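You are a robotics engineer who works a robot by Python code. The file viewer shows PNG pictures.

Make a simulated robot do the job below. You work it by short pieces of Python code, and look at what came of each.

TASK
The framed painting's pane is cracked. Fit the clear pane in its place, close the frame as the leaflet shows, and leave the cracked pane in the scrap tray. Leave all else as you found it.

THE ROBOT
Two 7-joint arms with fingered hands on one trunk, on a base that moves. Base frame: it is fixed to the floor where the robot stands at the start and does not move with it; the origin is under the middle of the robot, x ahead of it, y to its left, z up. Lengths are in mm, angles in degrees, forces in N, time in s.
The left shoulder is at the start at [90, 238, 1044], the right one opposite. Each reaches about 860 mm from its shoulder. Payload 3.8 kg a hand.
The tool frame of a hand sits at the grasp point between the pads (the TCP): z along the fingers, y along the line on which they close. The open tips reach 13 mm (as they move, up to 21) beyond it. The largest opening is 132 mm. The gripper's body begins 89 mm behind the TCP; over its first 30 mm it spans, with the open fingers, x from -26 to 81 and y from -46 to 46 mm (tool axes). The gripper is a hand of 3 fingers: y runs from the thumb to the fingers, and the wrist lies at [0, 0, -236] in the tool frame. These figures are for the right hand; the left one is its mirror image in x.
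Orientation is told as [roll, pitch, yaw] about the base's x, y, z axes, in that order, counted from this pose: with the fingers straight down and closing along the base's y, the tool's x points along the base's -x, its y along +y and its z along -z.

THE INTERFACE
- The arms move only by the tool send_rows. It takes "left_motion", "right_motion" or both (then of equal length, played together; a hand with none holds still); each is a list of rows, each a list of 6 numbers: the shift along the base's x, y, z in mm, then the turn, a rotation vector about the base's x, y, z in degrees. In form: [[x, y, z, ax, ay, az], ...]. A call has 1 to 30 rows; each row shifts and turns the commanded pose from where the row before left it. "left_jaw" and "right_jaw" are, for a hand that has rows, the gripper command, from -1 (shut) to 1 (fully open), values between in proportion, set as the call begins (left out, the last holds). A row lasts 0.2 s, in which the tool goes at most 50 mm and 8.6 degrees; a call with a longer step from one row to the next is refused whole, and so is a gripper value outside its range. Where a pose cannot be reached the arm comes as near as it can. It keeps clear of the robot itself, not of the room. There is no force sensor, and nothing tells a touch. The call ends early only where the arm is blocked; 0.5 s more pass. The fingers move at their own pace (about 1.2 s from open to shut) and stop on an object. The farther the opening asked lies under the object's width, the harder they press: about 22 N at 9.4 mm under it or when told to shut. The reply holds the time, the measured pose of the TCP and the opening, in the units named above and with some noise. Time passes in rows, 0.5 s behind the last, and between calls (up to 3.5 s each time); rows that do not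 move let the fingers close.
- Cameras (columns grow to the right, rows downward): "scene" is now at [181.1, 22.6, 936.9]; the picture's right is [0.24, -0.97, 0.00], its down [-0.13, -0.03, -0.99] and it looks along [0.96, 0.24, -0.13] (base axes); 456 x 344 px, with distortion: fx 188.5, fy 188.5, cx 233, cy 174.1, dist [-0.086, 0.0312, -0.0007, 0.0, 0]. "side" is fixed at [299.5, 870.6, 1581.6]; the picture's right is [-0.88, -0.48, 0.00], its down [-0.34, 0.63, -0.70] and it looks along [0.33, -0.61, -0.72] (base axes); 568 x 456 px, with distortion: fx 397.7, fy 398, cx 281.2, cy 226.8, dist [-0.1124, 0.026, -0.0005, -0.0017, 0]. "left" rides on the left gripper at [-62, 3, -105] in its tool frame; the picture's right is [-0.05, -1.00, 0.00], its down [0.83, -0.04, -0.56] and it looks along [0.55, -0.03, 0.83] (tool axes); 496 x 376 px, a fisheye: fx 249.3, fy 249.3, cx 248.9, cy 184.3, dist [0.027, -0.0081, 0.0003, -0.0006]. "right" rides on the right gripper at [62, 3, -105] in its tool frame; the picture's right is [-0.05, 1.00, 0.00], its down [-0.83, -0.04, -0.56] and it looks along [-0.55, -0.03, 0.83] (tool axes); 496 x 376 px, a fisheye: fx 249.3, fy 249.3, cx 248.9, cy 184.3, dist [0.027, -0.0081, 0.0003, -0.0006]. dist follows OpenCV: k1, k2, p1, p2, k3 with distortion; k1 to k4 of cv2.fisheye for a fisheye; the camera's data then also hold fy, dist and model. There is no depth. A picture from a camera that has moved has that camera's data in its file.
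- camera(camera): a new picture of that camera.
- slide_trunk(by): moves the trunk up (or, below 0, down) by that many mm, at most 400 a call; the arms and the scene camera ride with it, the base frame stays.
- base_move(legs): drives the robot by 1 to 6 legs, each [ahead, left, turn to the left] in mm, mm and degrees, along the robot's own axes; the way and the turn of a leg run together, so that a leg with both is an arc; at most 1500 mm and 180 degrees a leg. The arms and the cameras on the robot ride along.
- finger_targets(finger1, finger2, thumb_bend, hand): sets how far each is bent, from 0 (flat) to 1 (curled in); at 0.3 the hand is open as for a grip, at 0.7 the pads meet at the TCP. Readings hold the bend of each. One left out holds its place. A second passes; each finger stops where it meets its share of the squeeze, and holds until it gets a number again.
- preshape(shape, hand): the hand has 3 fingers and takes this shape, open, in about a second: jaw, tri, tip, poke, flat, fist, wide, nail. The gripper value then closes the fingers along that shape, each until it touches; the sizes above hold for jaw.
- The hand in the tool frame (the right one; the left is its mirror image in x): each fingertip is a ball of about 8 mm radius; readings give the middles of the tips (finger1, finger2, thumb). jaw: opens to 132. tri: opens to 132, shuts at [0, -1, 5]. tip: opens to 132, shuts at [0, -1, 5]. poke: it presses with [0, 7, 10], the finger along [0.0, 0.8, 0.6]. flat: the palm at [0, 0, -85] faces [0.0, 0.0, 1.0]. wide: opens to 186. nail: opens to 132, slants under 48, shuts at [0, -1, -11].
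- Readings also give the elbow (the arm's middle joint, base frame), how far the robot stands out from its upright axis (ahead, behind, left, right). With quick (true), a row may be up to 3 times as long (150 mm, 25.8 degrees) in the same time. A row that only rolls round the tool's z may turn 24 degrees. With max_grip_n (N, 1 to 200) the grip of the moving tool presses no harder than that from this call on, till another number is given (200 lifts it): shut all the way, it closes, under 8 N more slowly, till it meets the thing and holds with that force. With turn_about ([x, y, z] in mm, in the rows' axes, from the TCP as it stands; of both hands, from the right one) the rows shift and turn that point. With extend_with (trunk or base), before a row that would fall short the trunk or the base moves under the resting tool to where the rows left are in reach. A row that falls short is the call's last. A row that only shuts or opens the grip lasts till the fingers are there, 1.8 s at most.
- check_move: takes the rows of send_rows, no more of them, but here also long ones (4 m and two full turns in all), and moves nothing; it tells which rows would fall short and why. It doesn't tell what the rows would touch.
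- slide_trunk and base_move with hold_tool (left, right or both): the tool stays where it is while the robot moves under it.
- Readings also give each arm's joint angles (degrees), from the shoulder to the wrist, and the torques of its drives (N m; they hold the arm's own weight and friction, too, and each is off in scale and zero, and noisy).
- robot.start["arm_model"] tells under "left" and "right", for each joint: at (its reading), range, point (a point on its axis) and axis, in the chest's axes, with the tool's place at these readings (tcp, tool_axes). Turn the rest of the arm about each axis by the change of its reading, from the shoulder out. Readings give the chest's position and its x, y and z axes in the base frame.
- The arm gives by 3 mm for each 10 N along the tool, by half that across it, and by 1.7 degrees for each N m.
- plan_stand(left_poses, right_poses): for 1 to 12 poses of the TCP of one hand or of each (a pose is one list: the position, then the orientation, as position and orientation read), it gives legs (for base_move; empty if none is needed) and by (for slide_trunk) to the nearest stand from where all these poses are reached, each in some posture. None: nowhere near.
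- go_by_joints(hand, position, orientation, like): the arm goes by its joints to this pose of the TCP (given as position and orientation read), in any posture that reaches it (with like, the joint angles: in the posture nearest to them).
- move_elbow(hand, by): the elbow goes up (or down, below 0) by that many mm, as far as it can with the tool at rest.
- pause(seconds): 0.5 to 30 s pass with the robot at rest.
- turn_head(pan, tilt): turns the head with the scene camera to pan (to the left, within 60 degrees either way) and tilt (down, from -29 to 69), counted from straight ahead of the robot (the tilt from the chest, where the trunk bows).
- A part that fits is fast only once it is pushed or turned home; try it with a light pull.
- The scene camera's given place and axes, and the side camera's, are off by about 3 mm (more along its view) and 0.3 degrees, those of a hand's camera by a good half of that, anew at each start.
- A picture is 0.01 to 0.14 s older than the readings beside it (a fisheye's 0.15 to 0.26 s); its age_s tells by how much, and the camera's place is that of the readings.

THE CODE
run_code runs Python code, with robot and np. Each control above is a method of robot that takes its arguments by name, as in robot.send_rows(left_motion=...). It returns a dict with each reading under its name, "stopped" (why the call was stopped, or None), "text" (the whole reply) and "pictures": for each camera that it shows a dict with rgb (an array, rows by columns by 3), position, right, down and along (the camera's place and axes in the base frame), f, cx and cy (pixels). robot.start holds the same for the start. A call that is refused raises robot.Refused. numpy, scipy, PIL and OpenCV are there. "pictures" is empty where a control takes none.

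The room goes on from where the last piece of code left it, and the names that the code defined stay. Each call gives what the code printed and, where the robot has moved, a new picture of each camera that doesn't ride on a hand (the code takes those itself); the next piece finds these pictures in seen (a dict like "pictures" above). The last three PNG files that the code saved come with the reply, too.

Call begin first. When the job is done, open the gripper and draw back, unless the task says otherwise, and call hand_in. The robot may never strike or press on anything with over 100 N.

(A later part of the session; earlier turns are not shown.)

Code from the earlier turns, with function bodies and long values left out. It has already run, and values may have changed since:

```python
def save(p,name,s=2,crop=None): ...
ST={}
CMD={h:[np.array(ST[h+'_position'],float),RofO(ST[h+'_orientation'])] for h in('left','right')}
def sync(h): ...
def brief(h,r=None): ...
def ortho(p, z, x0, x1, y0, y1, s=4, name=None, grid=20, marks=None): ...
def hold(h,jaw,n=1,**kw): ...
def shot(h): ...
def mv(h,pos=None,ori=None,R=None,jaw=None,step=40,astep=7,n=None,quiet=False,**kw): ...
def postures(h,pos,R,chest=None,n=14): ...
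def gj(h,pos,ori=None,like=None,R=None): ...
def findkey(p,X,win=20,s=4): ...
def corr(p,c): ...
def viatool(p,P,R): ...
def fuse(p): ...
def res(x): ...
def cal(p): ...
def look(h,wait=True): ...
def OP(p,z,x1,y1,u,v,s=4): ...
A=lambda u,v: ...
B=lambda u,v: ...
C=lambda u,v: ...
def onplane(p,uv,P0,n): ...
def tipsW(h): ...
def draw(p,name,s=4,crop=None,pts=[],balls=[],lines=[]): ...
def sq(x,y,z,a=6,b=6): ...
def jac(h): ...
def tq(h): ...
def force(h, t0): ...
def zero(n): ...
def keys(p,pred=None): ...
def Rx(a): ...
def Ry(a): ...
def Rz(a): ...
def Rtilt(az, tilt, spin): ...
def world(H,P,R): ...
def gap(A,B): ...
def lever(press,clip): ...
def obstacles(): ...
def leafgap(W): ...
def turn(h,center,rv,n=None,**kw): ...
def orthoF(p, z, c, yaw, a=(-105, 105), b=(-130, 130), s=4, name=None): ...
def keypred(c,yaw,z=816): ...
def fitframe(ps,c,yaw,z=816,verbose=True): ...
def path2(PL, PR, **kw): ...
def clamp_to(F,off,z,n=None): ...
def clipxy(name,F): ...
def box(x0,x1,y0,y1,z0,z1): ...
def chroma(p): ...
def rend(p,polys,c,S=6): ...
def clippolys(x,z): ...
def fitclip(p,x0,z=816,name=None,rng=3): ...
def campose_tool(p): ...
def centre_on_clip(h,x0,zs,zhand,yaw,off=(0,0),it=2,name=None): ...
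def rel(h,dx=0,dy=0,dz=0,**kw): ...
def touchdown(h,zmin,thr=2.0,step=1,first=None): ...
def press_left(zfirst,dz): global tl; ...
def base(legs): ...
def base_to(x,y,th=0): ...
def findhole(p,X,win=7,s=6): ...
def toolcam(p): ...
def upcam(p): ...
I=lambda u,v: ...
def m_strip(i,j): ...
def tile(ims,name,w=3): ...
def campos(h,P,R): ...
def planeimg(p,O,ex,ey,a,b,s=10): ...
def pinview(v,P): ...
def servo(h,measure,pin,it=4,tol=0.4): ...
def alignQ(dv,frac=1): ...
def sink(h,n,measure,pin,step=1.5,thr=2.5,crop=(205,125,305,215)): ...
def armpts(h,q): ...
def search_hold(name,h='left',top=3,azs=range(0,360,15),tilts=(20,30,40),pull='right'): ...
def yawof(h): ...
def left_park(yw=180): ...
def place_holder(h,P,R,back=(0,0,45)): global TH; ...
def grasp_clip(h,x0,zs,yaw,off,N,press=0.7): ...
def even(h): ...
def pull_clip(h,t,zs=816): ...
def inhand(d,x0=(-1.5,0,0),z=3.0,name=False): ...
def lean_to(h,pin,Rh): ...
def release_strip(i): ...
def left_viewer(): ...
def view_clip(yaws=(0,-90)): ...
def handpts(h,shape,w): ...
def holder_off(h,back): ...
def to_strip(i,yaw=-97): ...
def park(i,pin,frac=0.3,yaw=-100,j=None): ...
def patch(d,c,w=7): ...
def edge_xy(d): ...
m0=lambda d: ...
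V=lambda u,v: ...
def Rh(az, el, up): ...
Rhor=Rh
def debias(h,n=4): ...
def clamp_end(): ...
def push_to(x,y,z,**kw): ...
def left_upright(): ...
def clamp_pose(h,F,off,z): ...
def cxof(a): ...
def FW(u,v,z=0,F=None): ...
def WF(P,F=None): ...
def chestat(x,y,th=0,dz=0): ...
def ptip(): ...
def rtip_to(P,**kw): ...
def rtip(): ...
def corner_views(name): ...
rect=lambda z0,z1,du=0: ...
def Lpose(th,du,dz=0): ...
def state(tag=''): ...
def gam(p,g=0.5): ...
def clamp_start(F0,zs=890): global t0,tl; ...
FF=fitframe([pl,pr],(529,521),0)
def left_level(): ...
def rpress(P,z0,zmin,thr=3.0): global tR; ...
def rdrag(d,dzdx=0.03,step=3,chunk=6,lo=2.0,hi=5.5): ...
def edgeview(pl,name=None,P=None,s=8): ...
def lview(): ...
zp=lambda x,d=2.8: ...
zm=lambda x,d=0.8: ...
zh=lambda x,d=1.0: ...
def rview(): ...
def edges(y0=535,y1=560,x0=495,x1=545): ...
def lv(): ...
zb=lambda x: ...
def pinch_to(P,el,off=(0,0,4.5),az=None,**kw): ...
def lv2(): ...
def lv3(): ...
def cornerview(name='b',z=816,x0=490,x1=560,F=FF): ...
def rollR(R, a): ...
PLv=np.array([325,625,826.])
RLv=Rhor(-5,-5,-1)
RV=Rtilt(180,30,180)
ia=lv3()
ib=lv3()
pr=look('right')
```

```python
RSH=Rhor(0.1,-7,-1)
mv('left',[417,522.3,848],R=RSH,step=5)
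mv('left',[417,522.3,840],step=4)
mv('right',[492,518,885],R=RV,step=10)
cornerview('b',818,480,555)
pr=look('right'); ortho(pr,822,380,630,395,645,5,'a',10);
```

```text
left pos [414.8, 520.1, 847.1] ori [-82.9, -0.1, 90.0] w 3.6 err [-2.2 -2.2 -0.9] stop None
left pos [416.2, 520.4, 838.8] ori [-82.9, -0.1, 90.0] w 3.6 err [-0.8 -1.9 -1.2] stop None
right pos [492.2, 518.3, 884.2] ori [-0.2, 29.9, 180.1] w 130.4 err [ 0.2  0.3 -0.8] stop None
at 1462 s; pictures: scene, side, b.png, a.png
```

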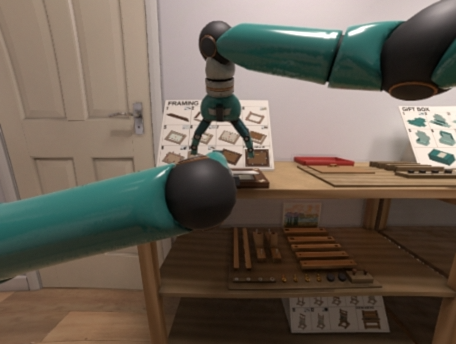

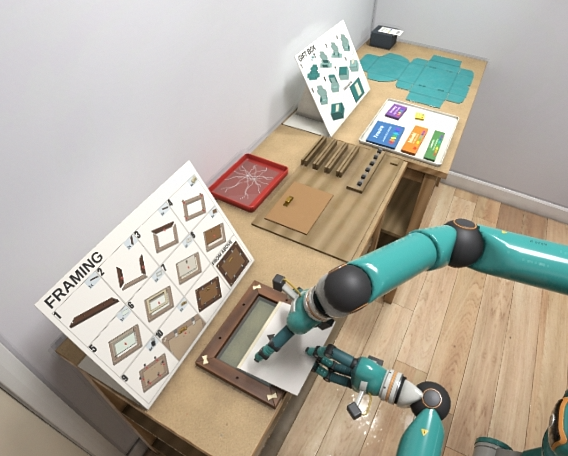

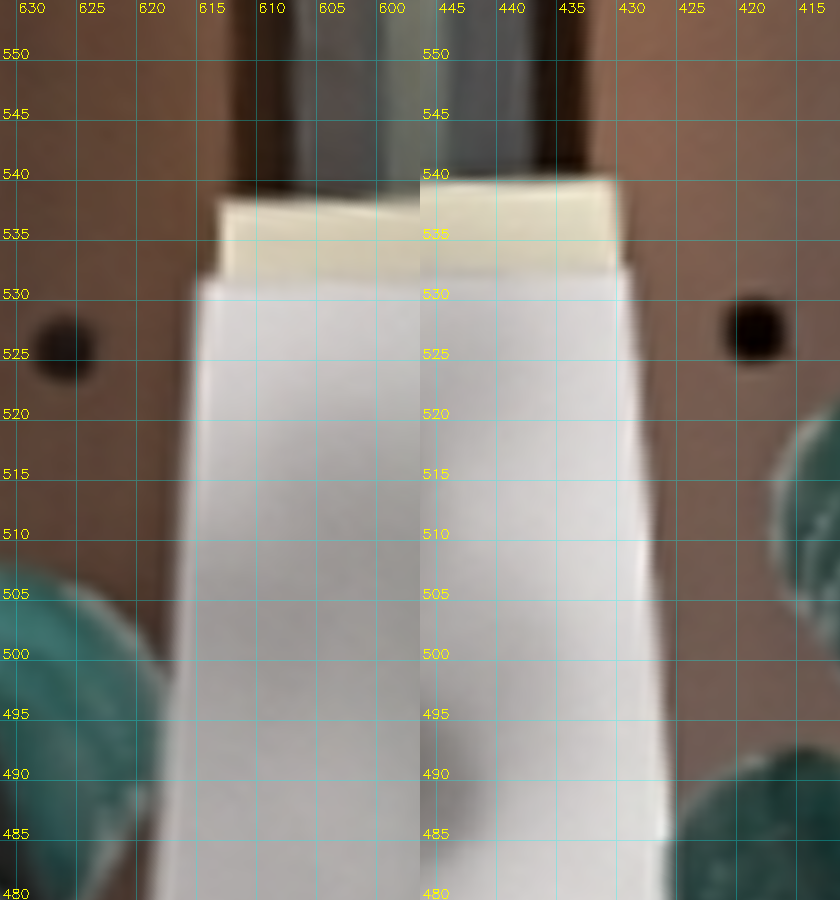

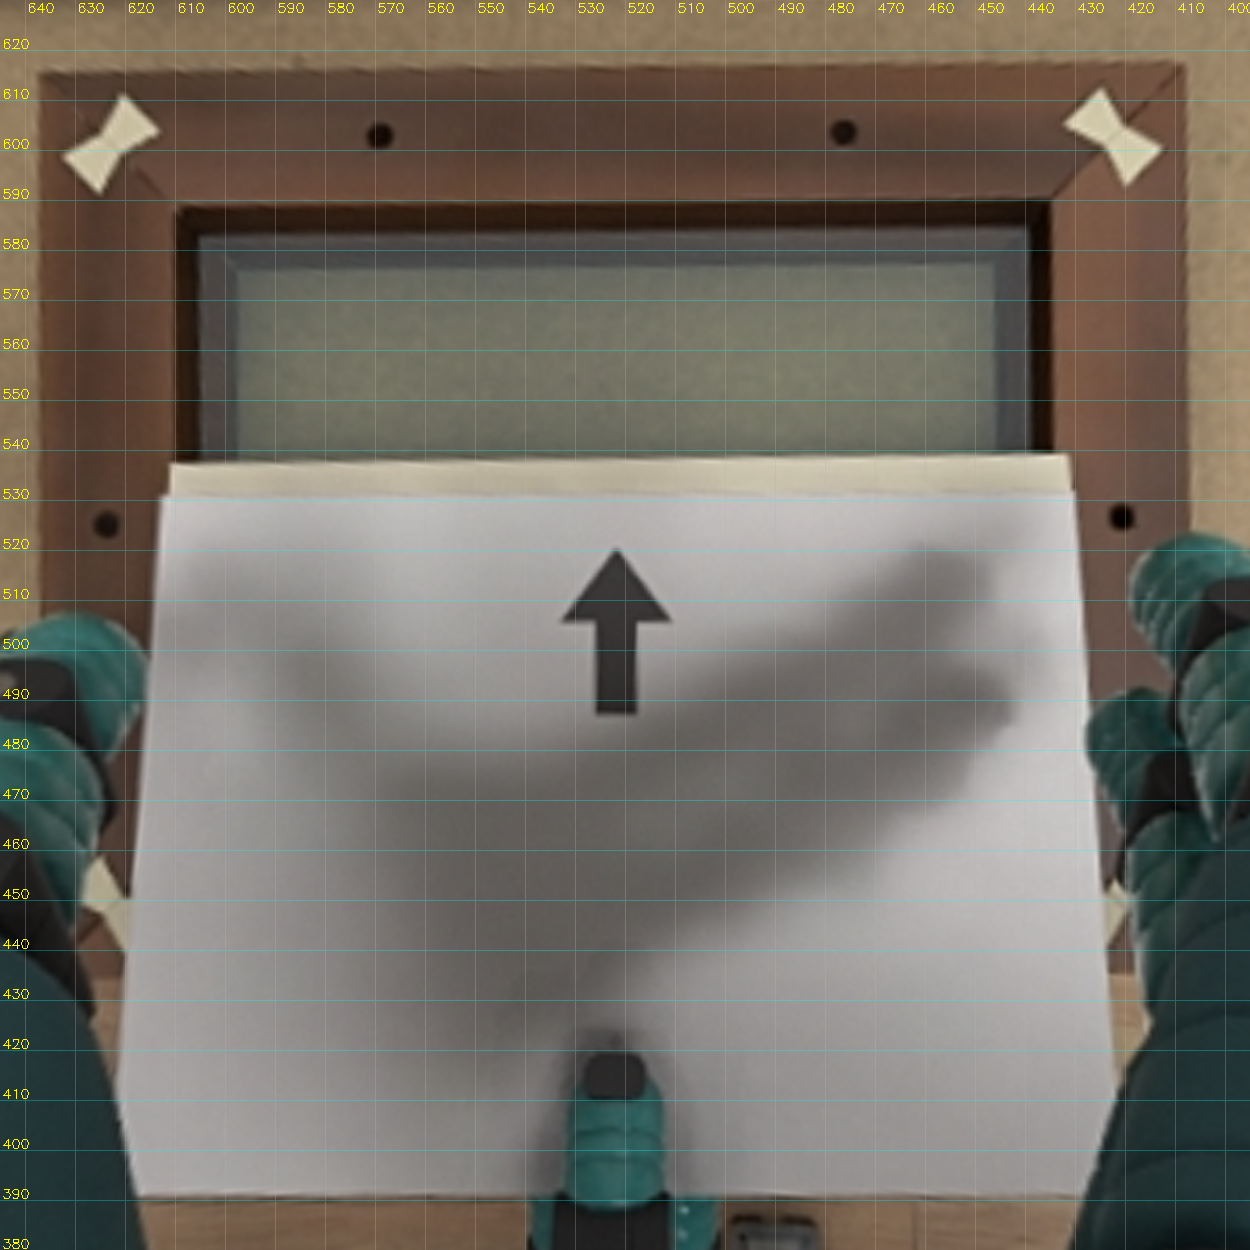

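```python
PSH=CMD['left'][0].copy(); tq0=tq('left')
mv('left',PSH+[0,-1.0,0],R=rollR(RSH,2.0),n=3)
mv('left',PSH+[0,-1.0,-6],n=3)
i0=cornerview(None,816,495,555); print(force('left',tq0))
mv('left',PSH+[0,1.0,-6],n=2)
i1=cornerview(None,816,495,555); print(force('left',tq0))
tile([i0,i1],'b',2)
```

```text
left pos [416.4, 520.5, 838.8] ori [-82.9, 2.0, 90.5] w 3.9 err [-0.6 -0.8 -1.2] stop None
left pos [417.0, 520.5, 832.5] ori [-82.9, 1.8, 90.5] w 3.9 err [ 0.  -0.8 -1.5] stop None
[-1.54  0.92 -0.12]
left pos [417.5, 521.6, 832.2] ori [-82.9, 1.8, 90.5] w 3.9 err [ 0.5 -1.7 -1.8] stop None
[-0.22 -0.64 -0.11]
at 1465 s; pictures: scene, side, b.png
```

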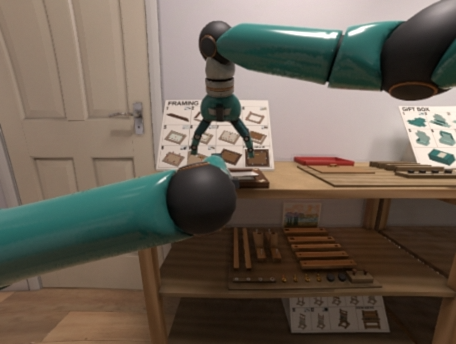

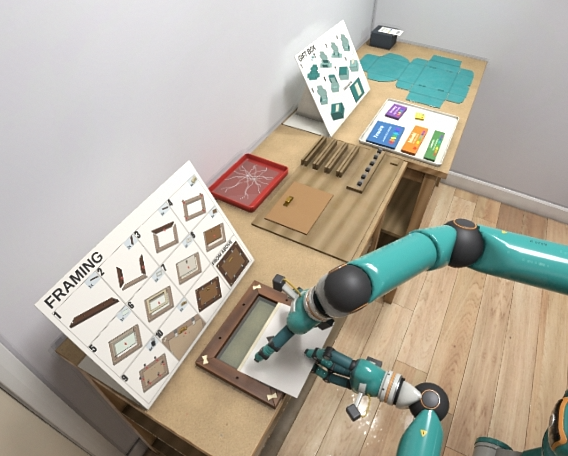

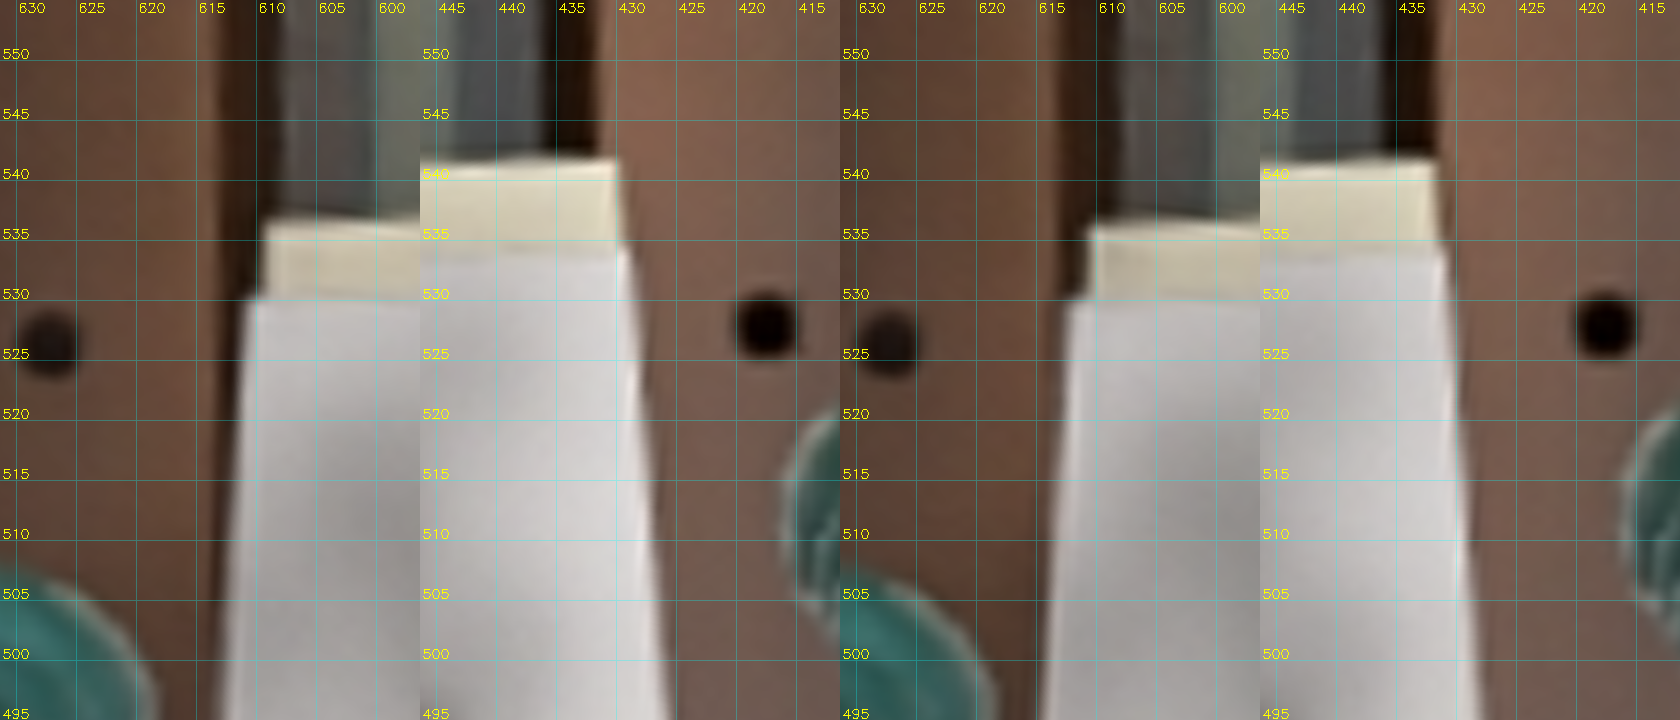

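```python
mv('left',PSH+[0,0.8,-8.5],R=RSH,n=4)
i0=cornerview(None,816,480,555); print(force('left',tq0))
mv('left',PSH+[0.5,0.8,-12],n=3)
i1=cornerview(None,816,480,555); print(force('left',tq0))
tile([i0,i1],'b',2)
```

```text
left pos [416.7, 522.4, 830.7] ori [-83.0, -0.1, 90.1] w 3.9 err [-0.3 -0.7 -0.8] stop None
[-1.21  0.78  0.28]
left pos [416.4, 522.4, 826.9] ori [-83.1, -0.1, 90.1] w 3.9 err [-1.1 -0.7 -1.1] stop None
[-1.55  0.5   0.23]
at 1468 s; pictures: scene, side, b.png
```

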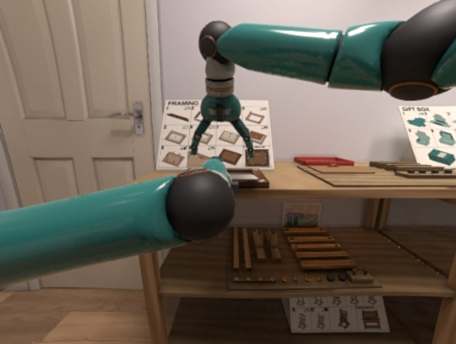

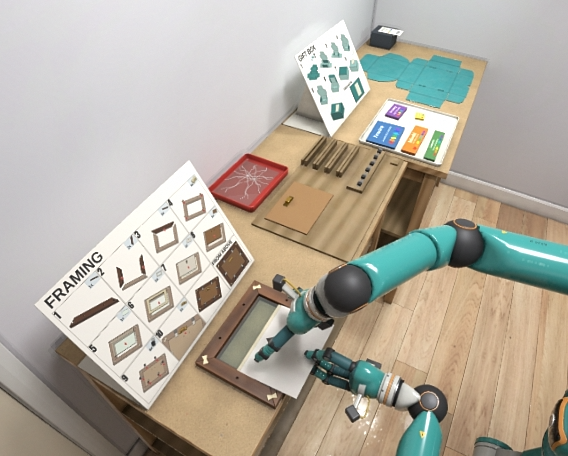

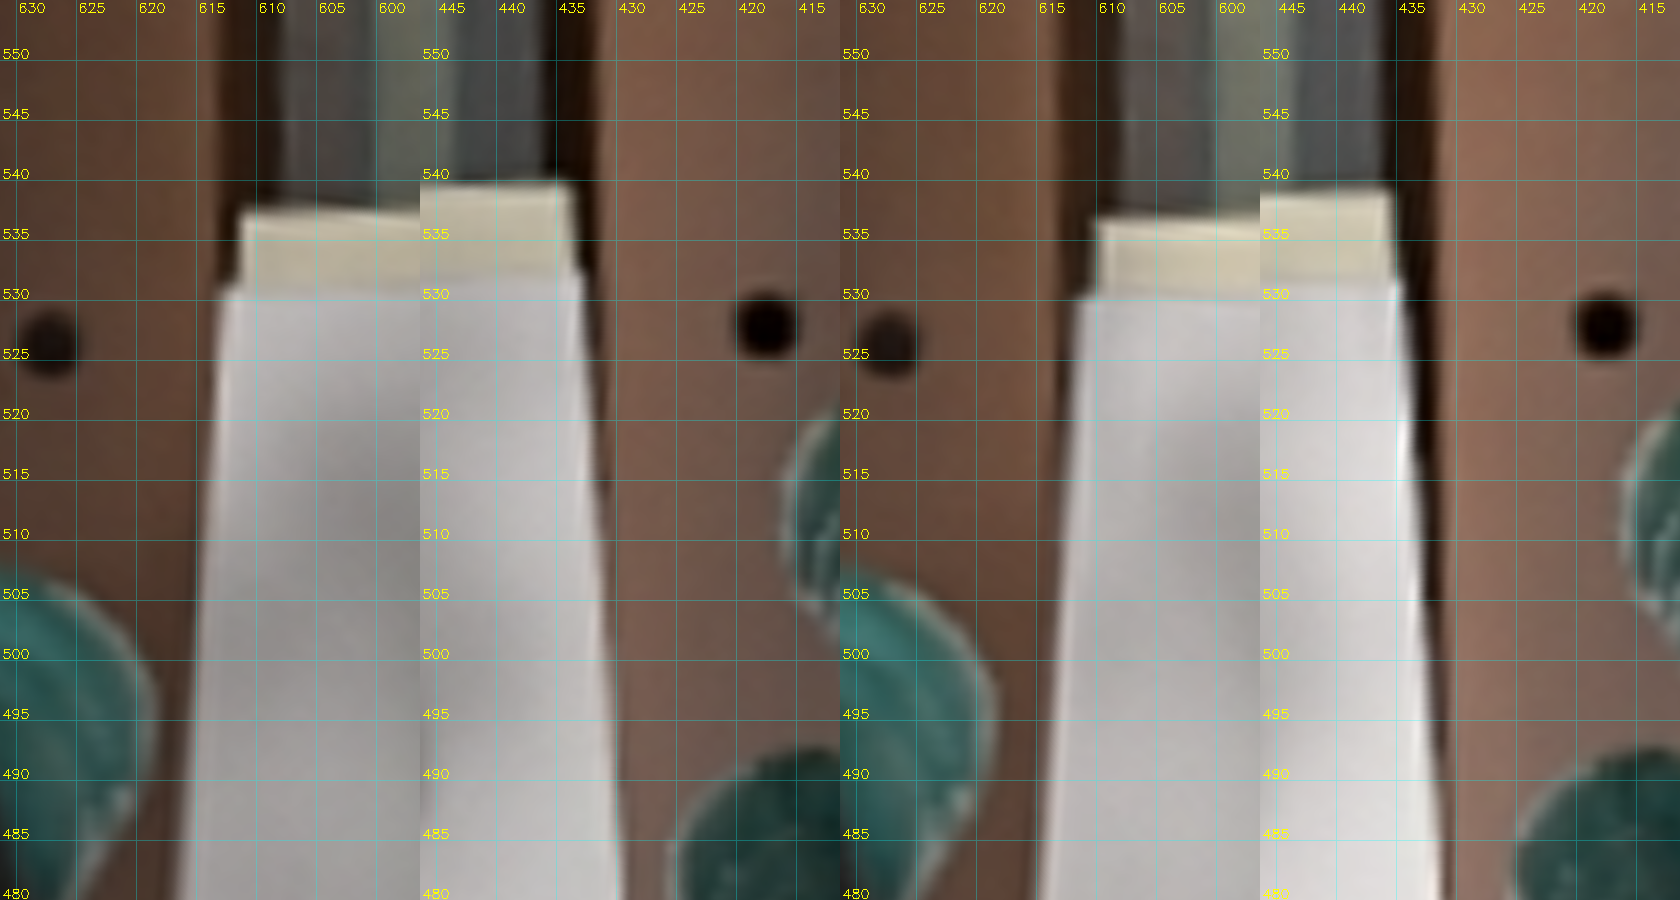

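```python
mv('left',PSH+[1.5,-0.2,-13.5],R=Rhor(0.1,-6.3,-1),n=2)
mv('left',PSH+[2,-0.2,-15.5],R=Rhor(0.1,-5.5,-1),n=3); print(force('left',tq0))
i0=cornerview(None,816,445,550)
tile([i0],'b',1)
ia=lv3(); tile([ia],'a',1)
```

```text
left pos [418.5, 519.5, 825.0] ori [-83.6, 0.0, 90.1] w 3.9 err [ 0.  -2.6 -1.5] stop None
left pos [419.0, 521.2, 823.2] ori [-84.5, -0.1, 90.1] w 3.9 err [ 0.  -0.9 -1.3] stop None
[-0.45 -0.45 -0.73]
at 1471 s; pictures: scene, side, b.png, a.png
```

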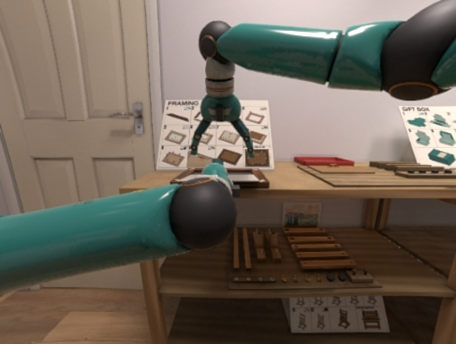

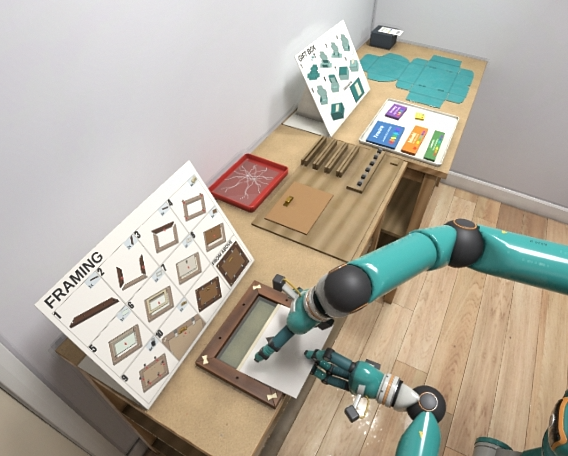

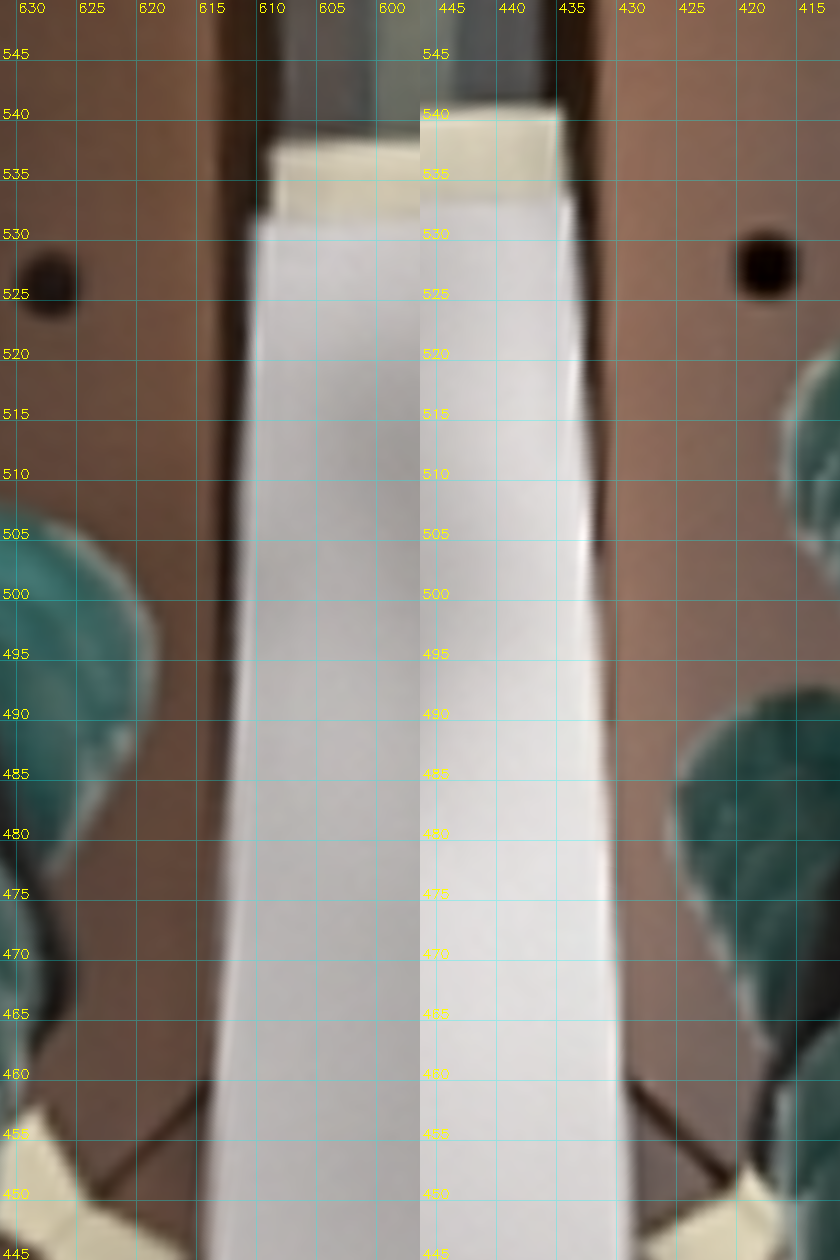

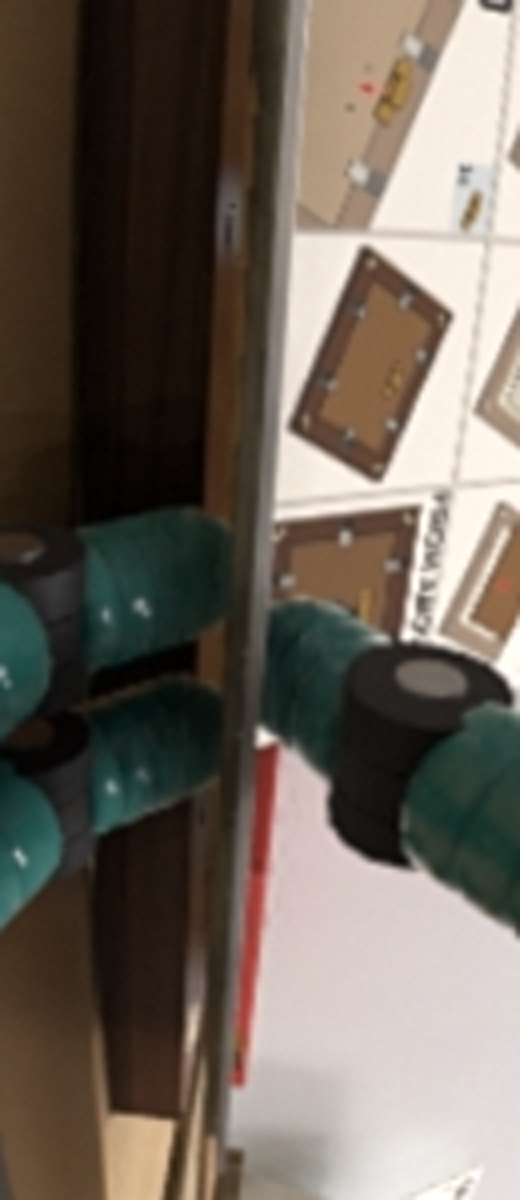

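```python
hold('left',-0.88,2); hold('left',-0.8,2); brief('left')
rel('left',dx=-8,dz=0.9,step=3); rel('left',dx=-17,dz=1.9,step=5); rel('left',dx=-15,step=10)
pr=look('right'); ortho(pr,818,380,630,395,645,5,'a',10)
cornerview('b',816,445,550);
```

```text
left pos [418.9, 521.1, 823.2] ori [-84.5, -0.1, 90.1] w 13.2 err [-0.1 -1.  -1.3] stop None
at 1476 s; pictures: scene, side, a.png, b.png
```

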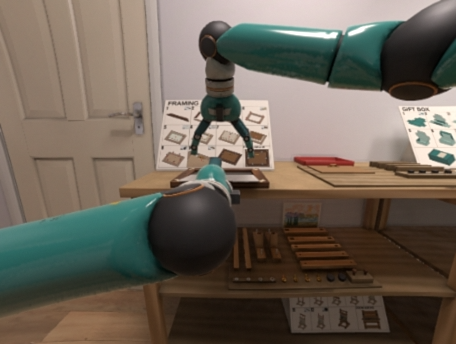

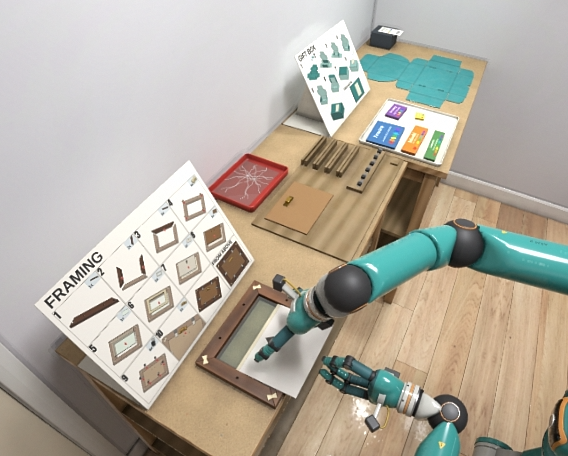

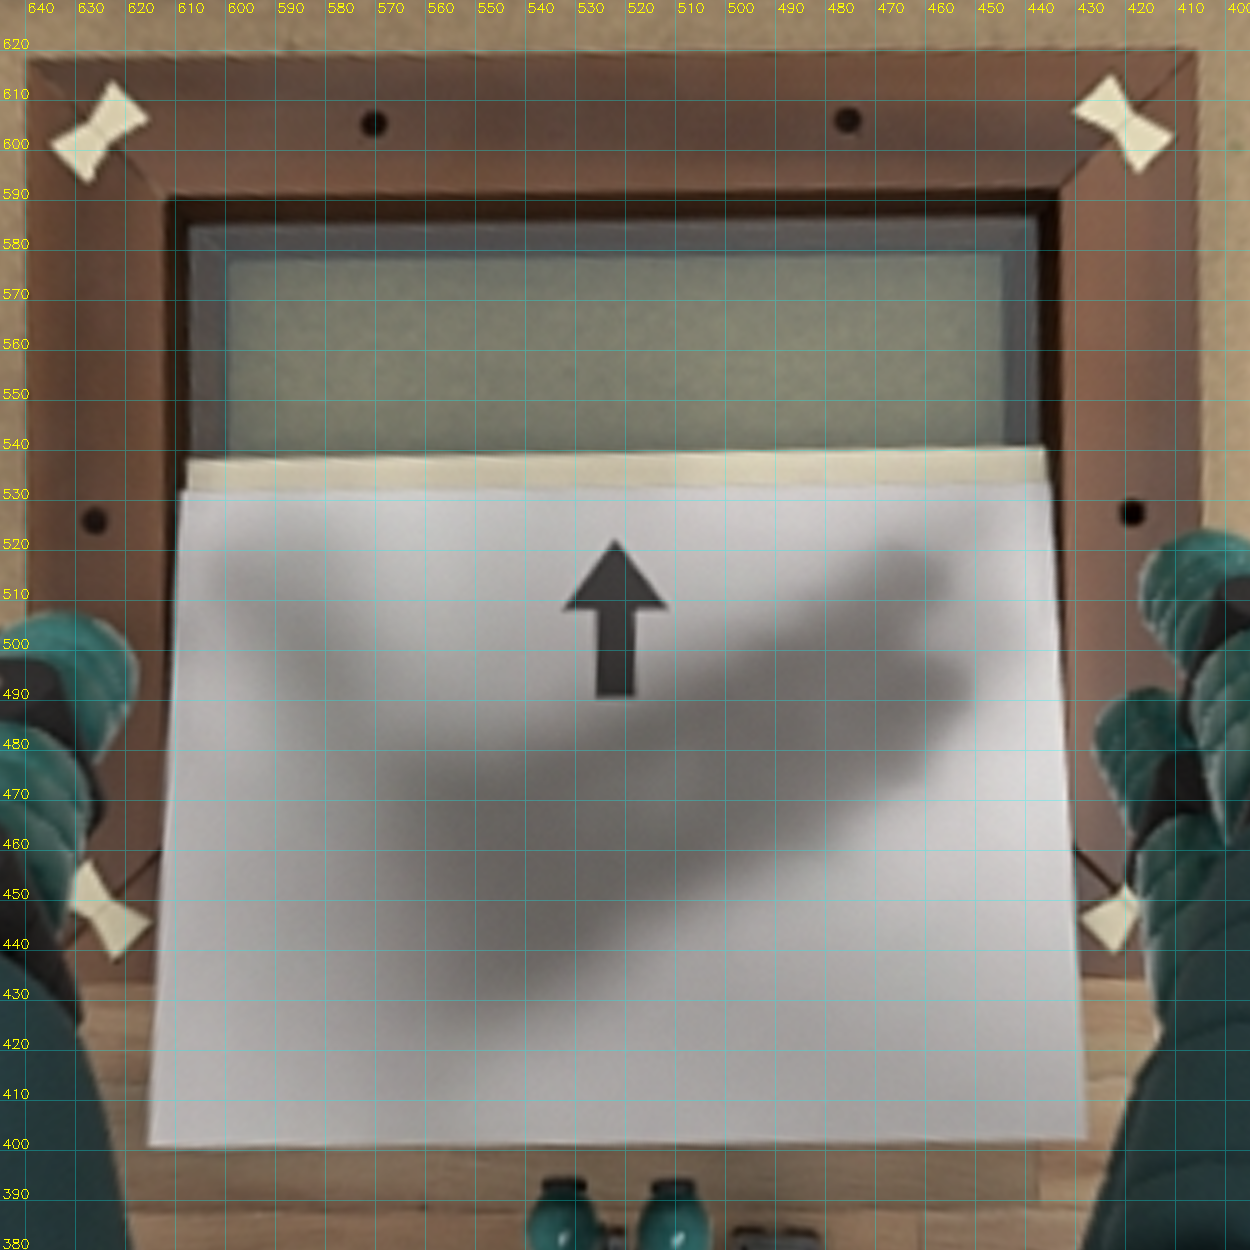

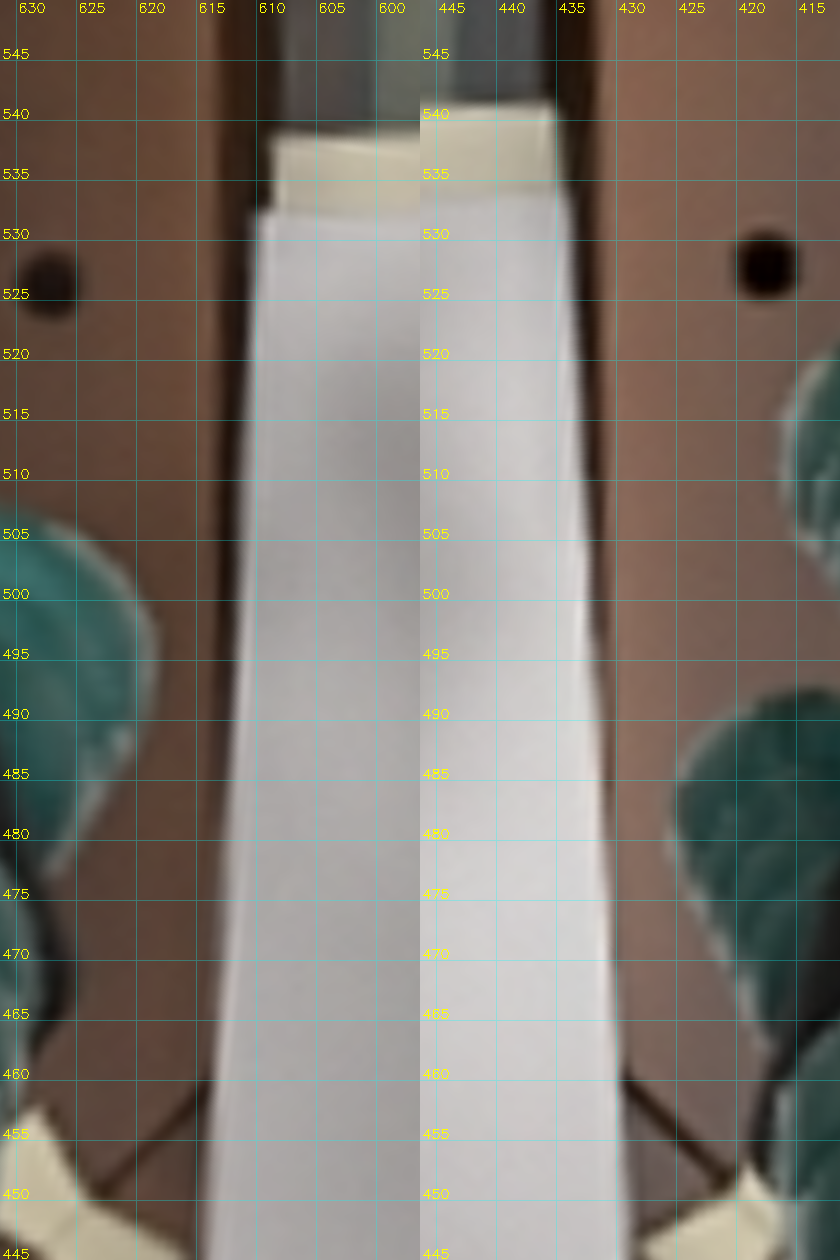

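```python
mv('left',[335,570,825],R=Rhor(-3,-5,-1),jaw=0.0,step=20,quiet=True)
mv('left',PLv,R=RLv,step=20)
hold('right',-0.52,2)
rtip_to([387,521.5,870],step=25); rtip_to([387,521.5,830],step=10); rtip_to([388,521.5,826.3],step=3); tR=tq('right'); print(rtip())
rtip_to([408,521.5,825.5],step=3); print(rtip(),force('right',tR))
pr=look('right'); ia=draw(pr,None,2)
rtip_to([426,521.5,825.5],step=3); print(rtip(),force('right',tR))
pr=look('right'); ib=draw(pr,None,2); tile([ia,ib],'b',2)
pl=look('left'); draw(gam(pl,.7),'a',5,(200,40,330,290));
```

```text
left pos [323.9, 624.6, 824.5] ori [-84.7, 0.0, 85.2] w 66.2 err [-1.1 -0.4 -1.5] stop None
[388.15 521.05 825.73]
[407.95 521.45 824.33] [-0.81 -0.6   2.  ]
[425.95 521.15 824.83] [-0.91 -0.48  2.04]
at 1489 s; pictures: scene, side, b.png, a.png
```

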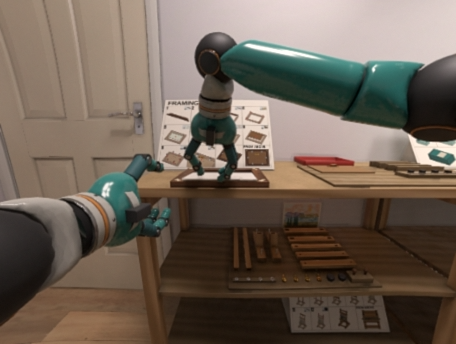

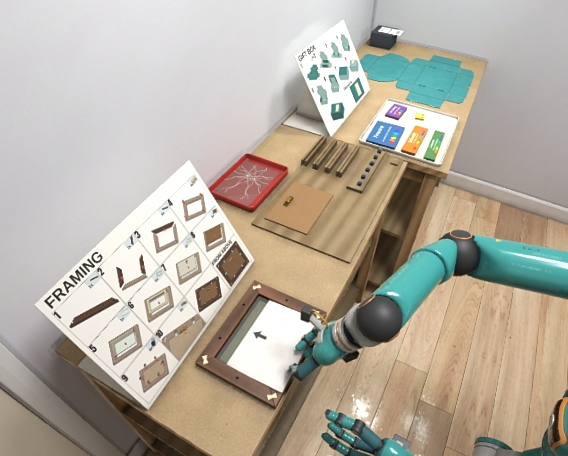

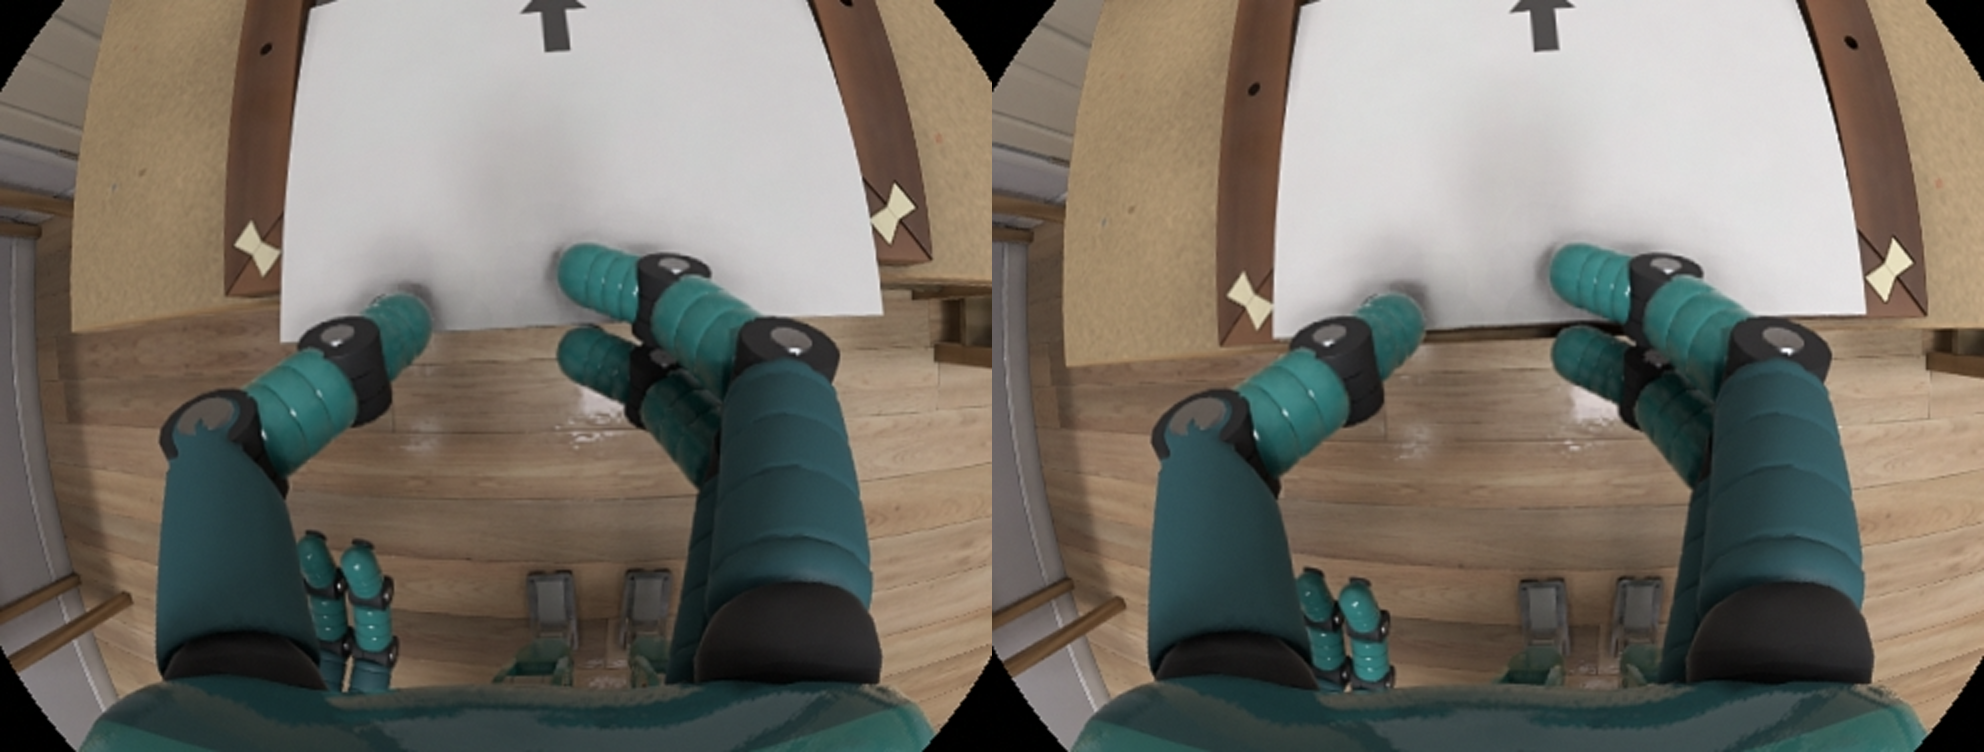

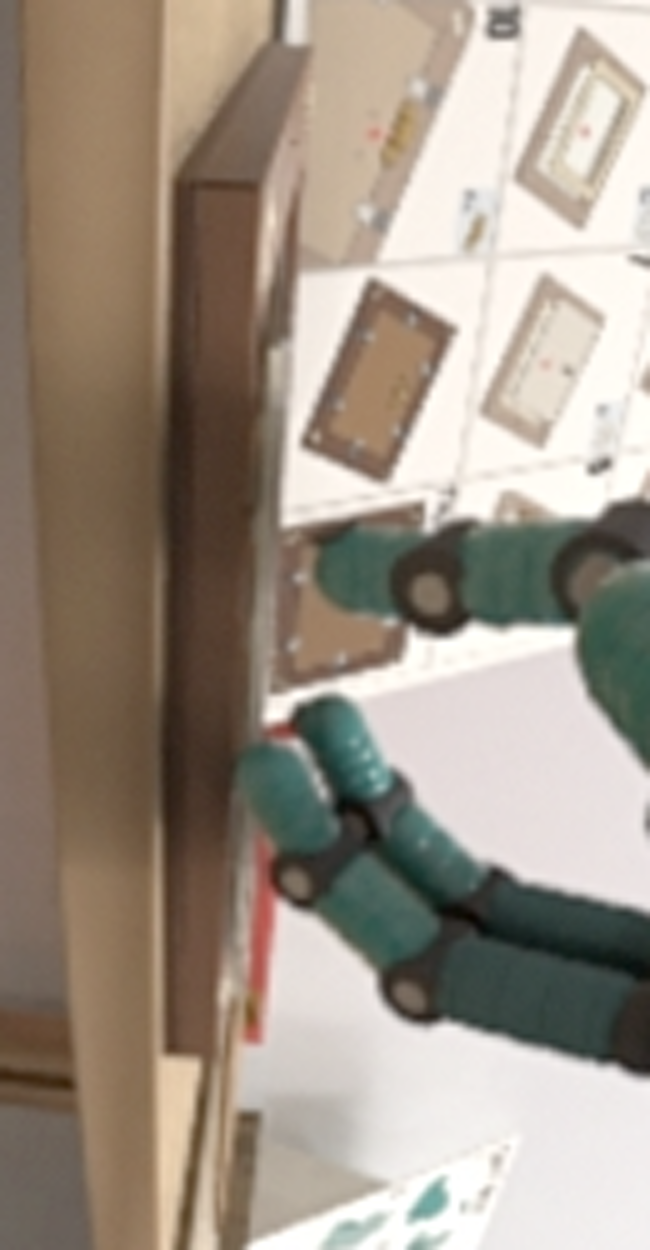

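```python
rtip_to([427,521.5,828],n=1); tR=tq('right'); print(rtip())
rtip_to([436,521.5,828],step=3); print(rtip(),force('right',tR))
rtip_to([444,521.5,827.3],step=3); print(rtip(),force('right',tR))
rtip_to([449,521.5,826.5],step=2); print(rtip(),force('right',tR))
pr=look('right'); save(pr,'b',3)
pl=look('left'); draw(gam(pl,.7),'a',5,(200,40,330,290));
```

```text
[427.25 521.05 826.93]
[436.65 522.35 827.63] [-0.55 -0.17  0.1 ]
[443.45 520.05 827.23] [-0.87 -0.43 -0.71]
[449.45 520.65 827.03] [-1.21 -1.81 -0.82]
at 1493 s; pictures: scene, side, b.png, a.png
```

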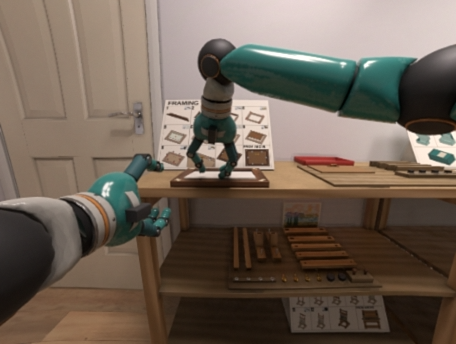

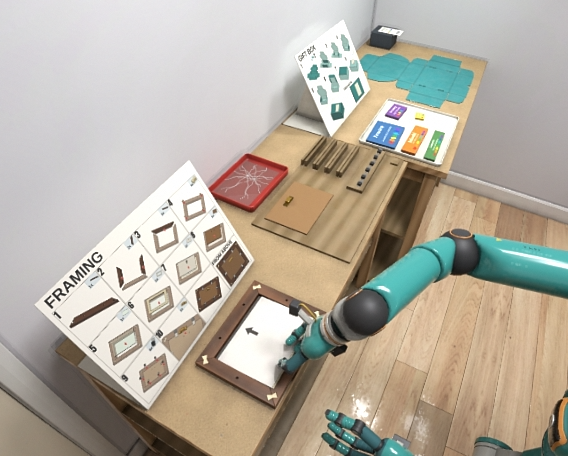

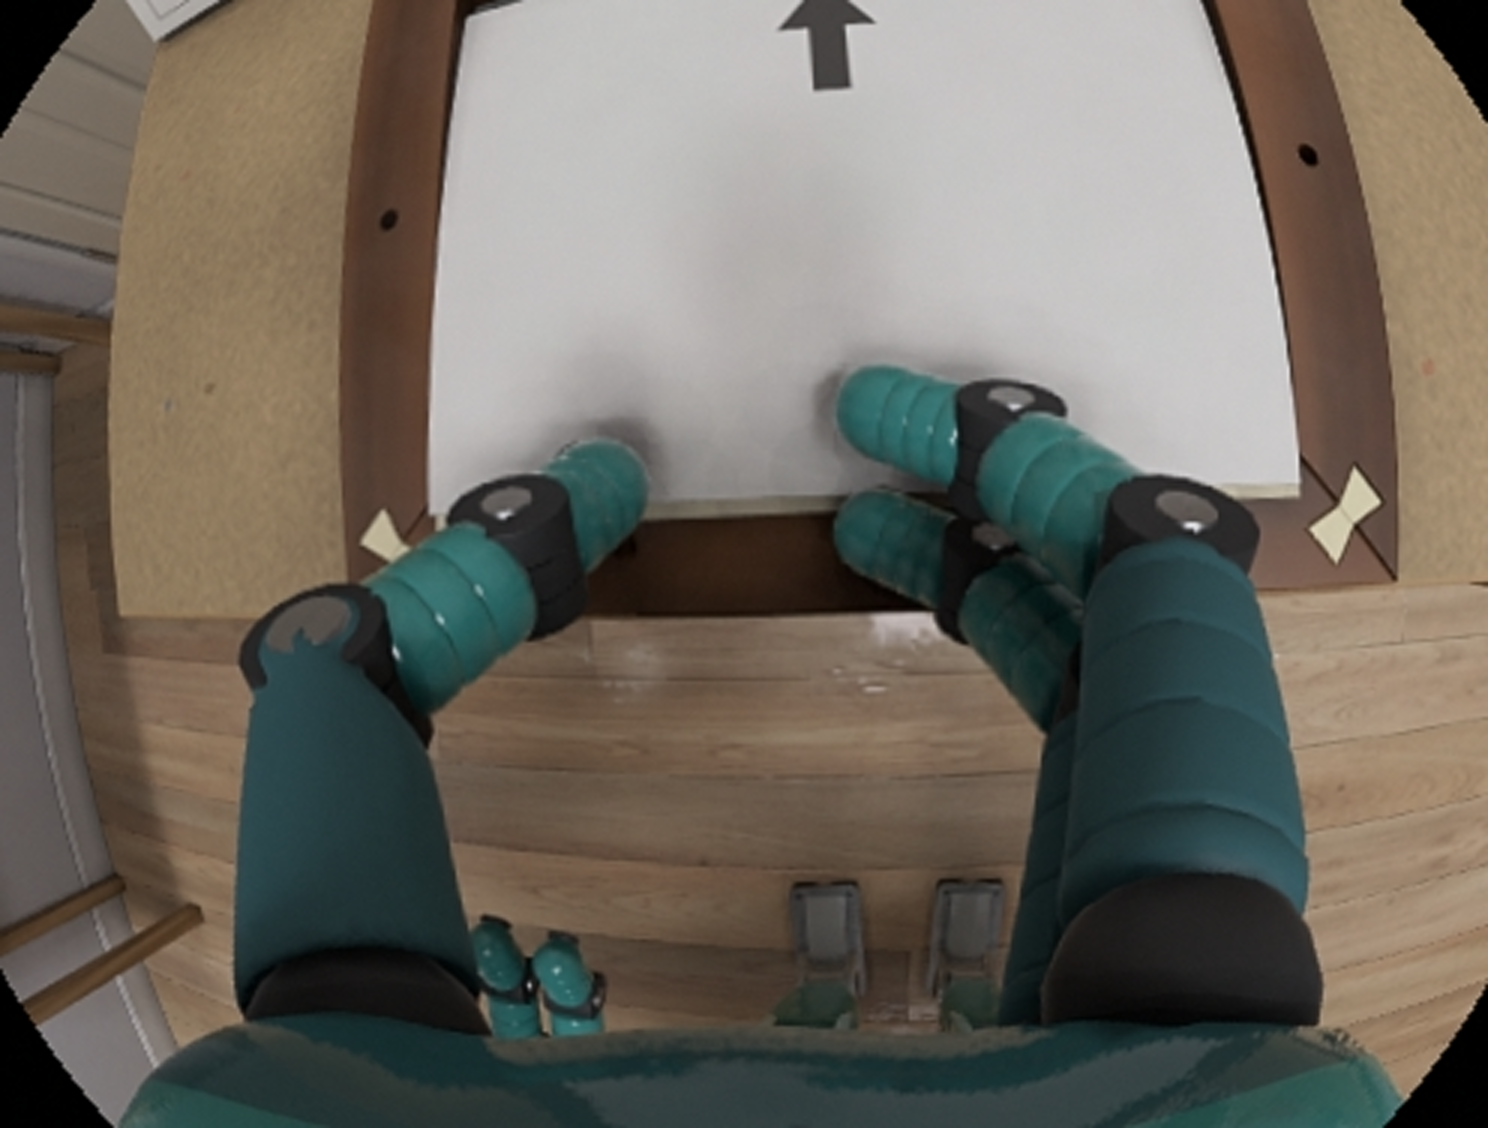

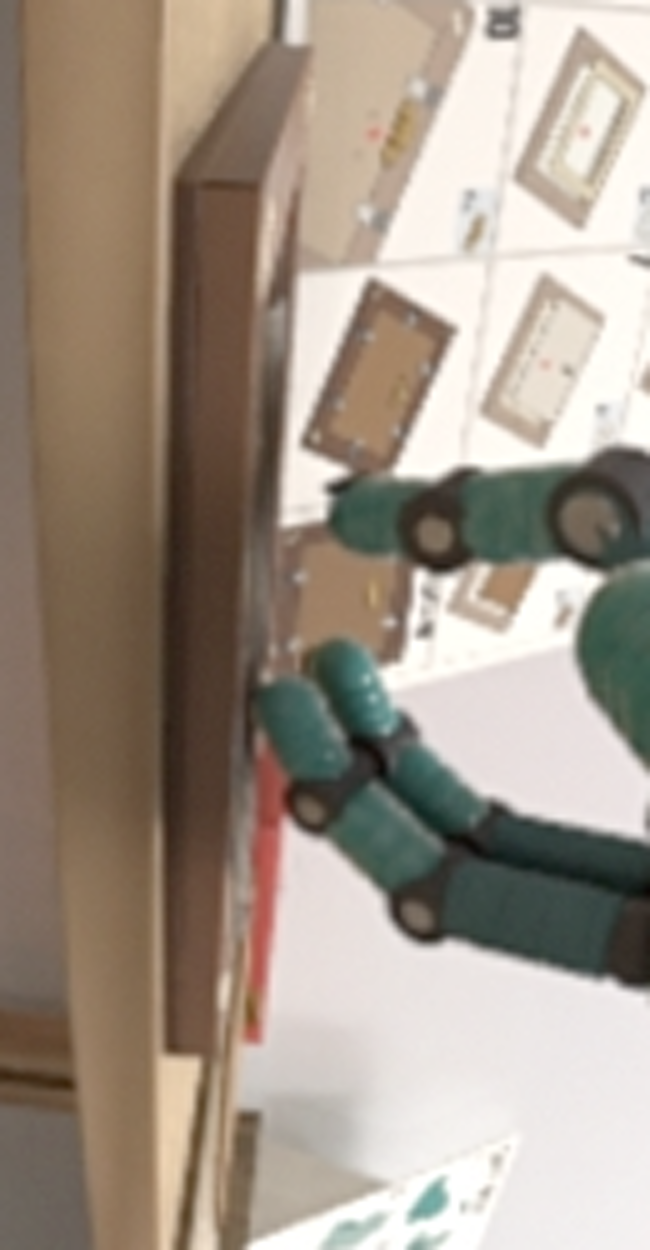

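```python
prA=pr
rtip_to([444,521.5,828],step=3); rtip_to([440,521.5,850],step=8)
print(ST['right_fingertips'],ST['right_bend'])
```

```text
[[11.5, 22.7, 4.8], [-12.0, 25.6, 5.7], [0.0, -24.8, 4.2]] [0.61, 0.6, 0.6]
at 1495 s; pictures: scene, side
```

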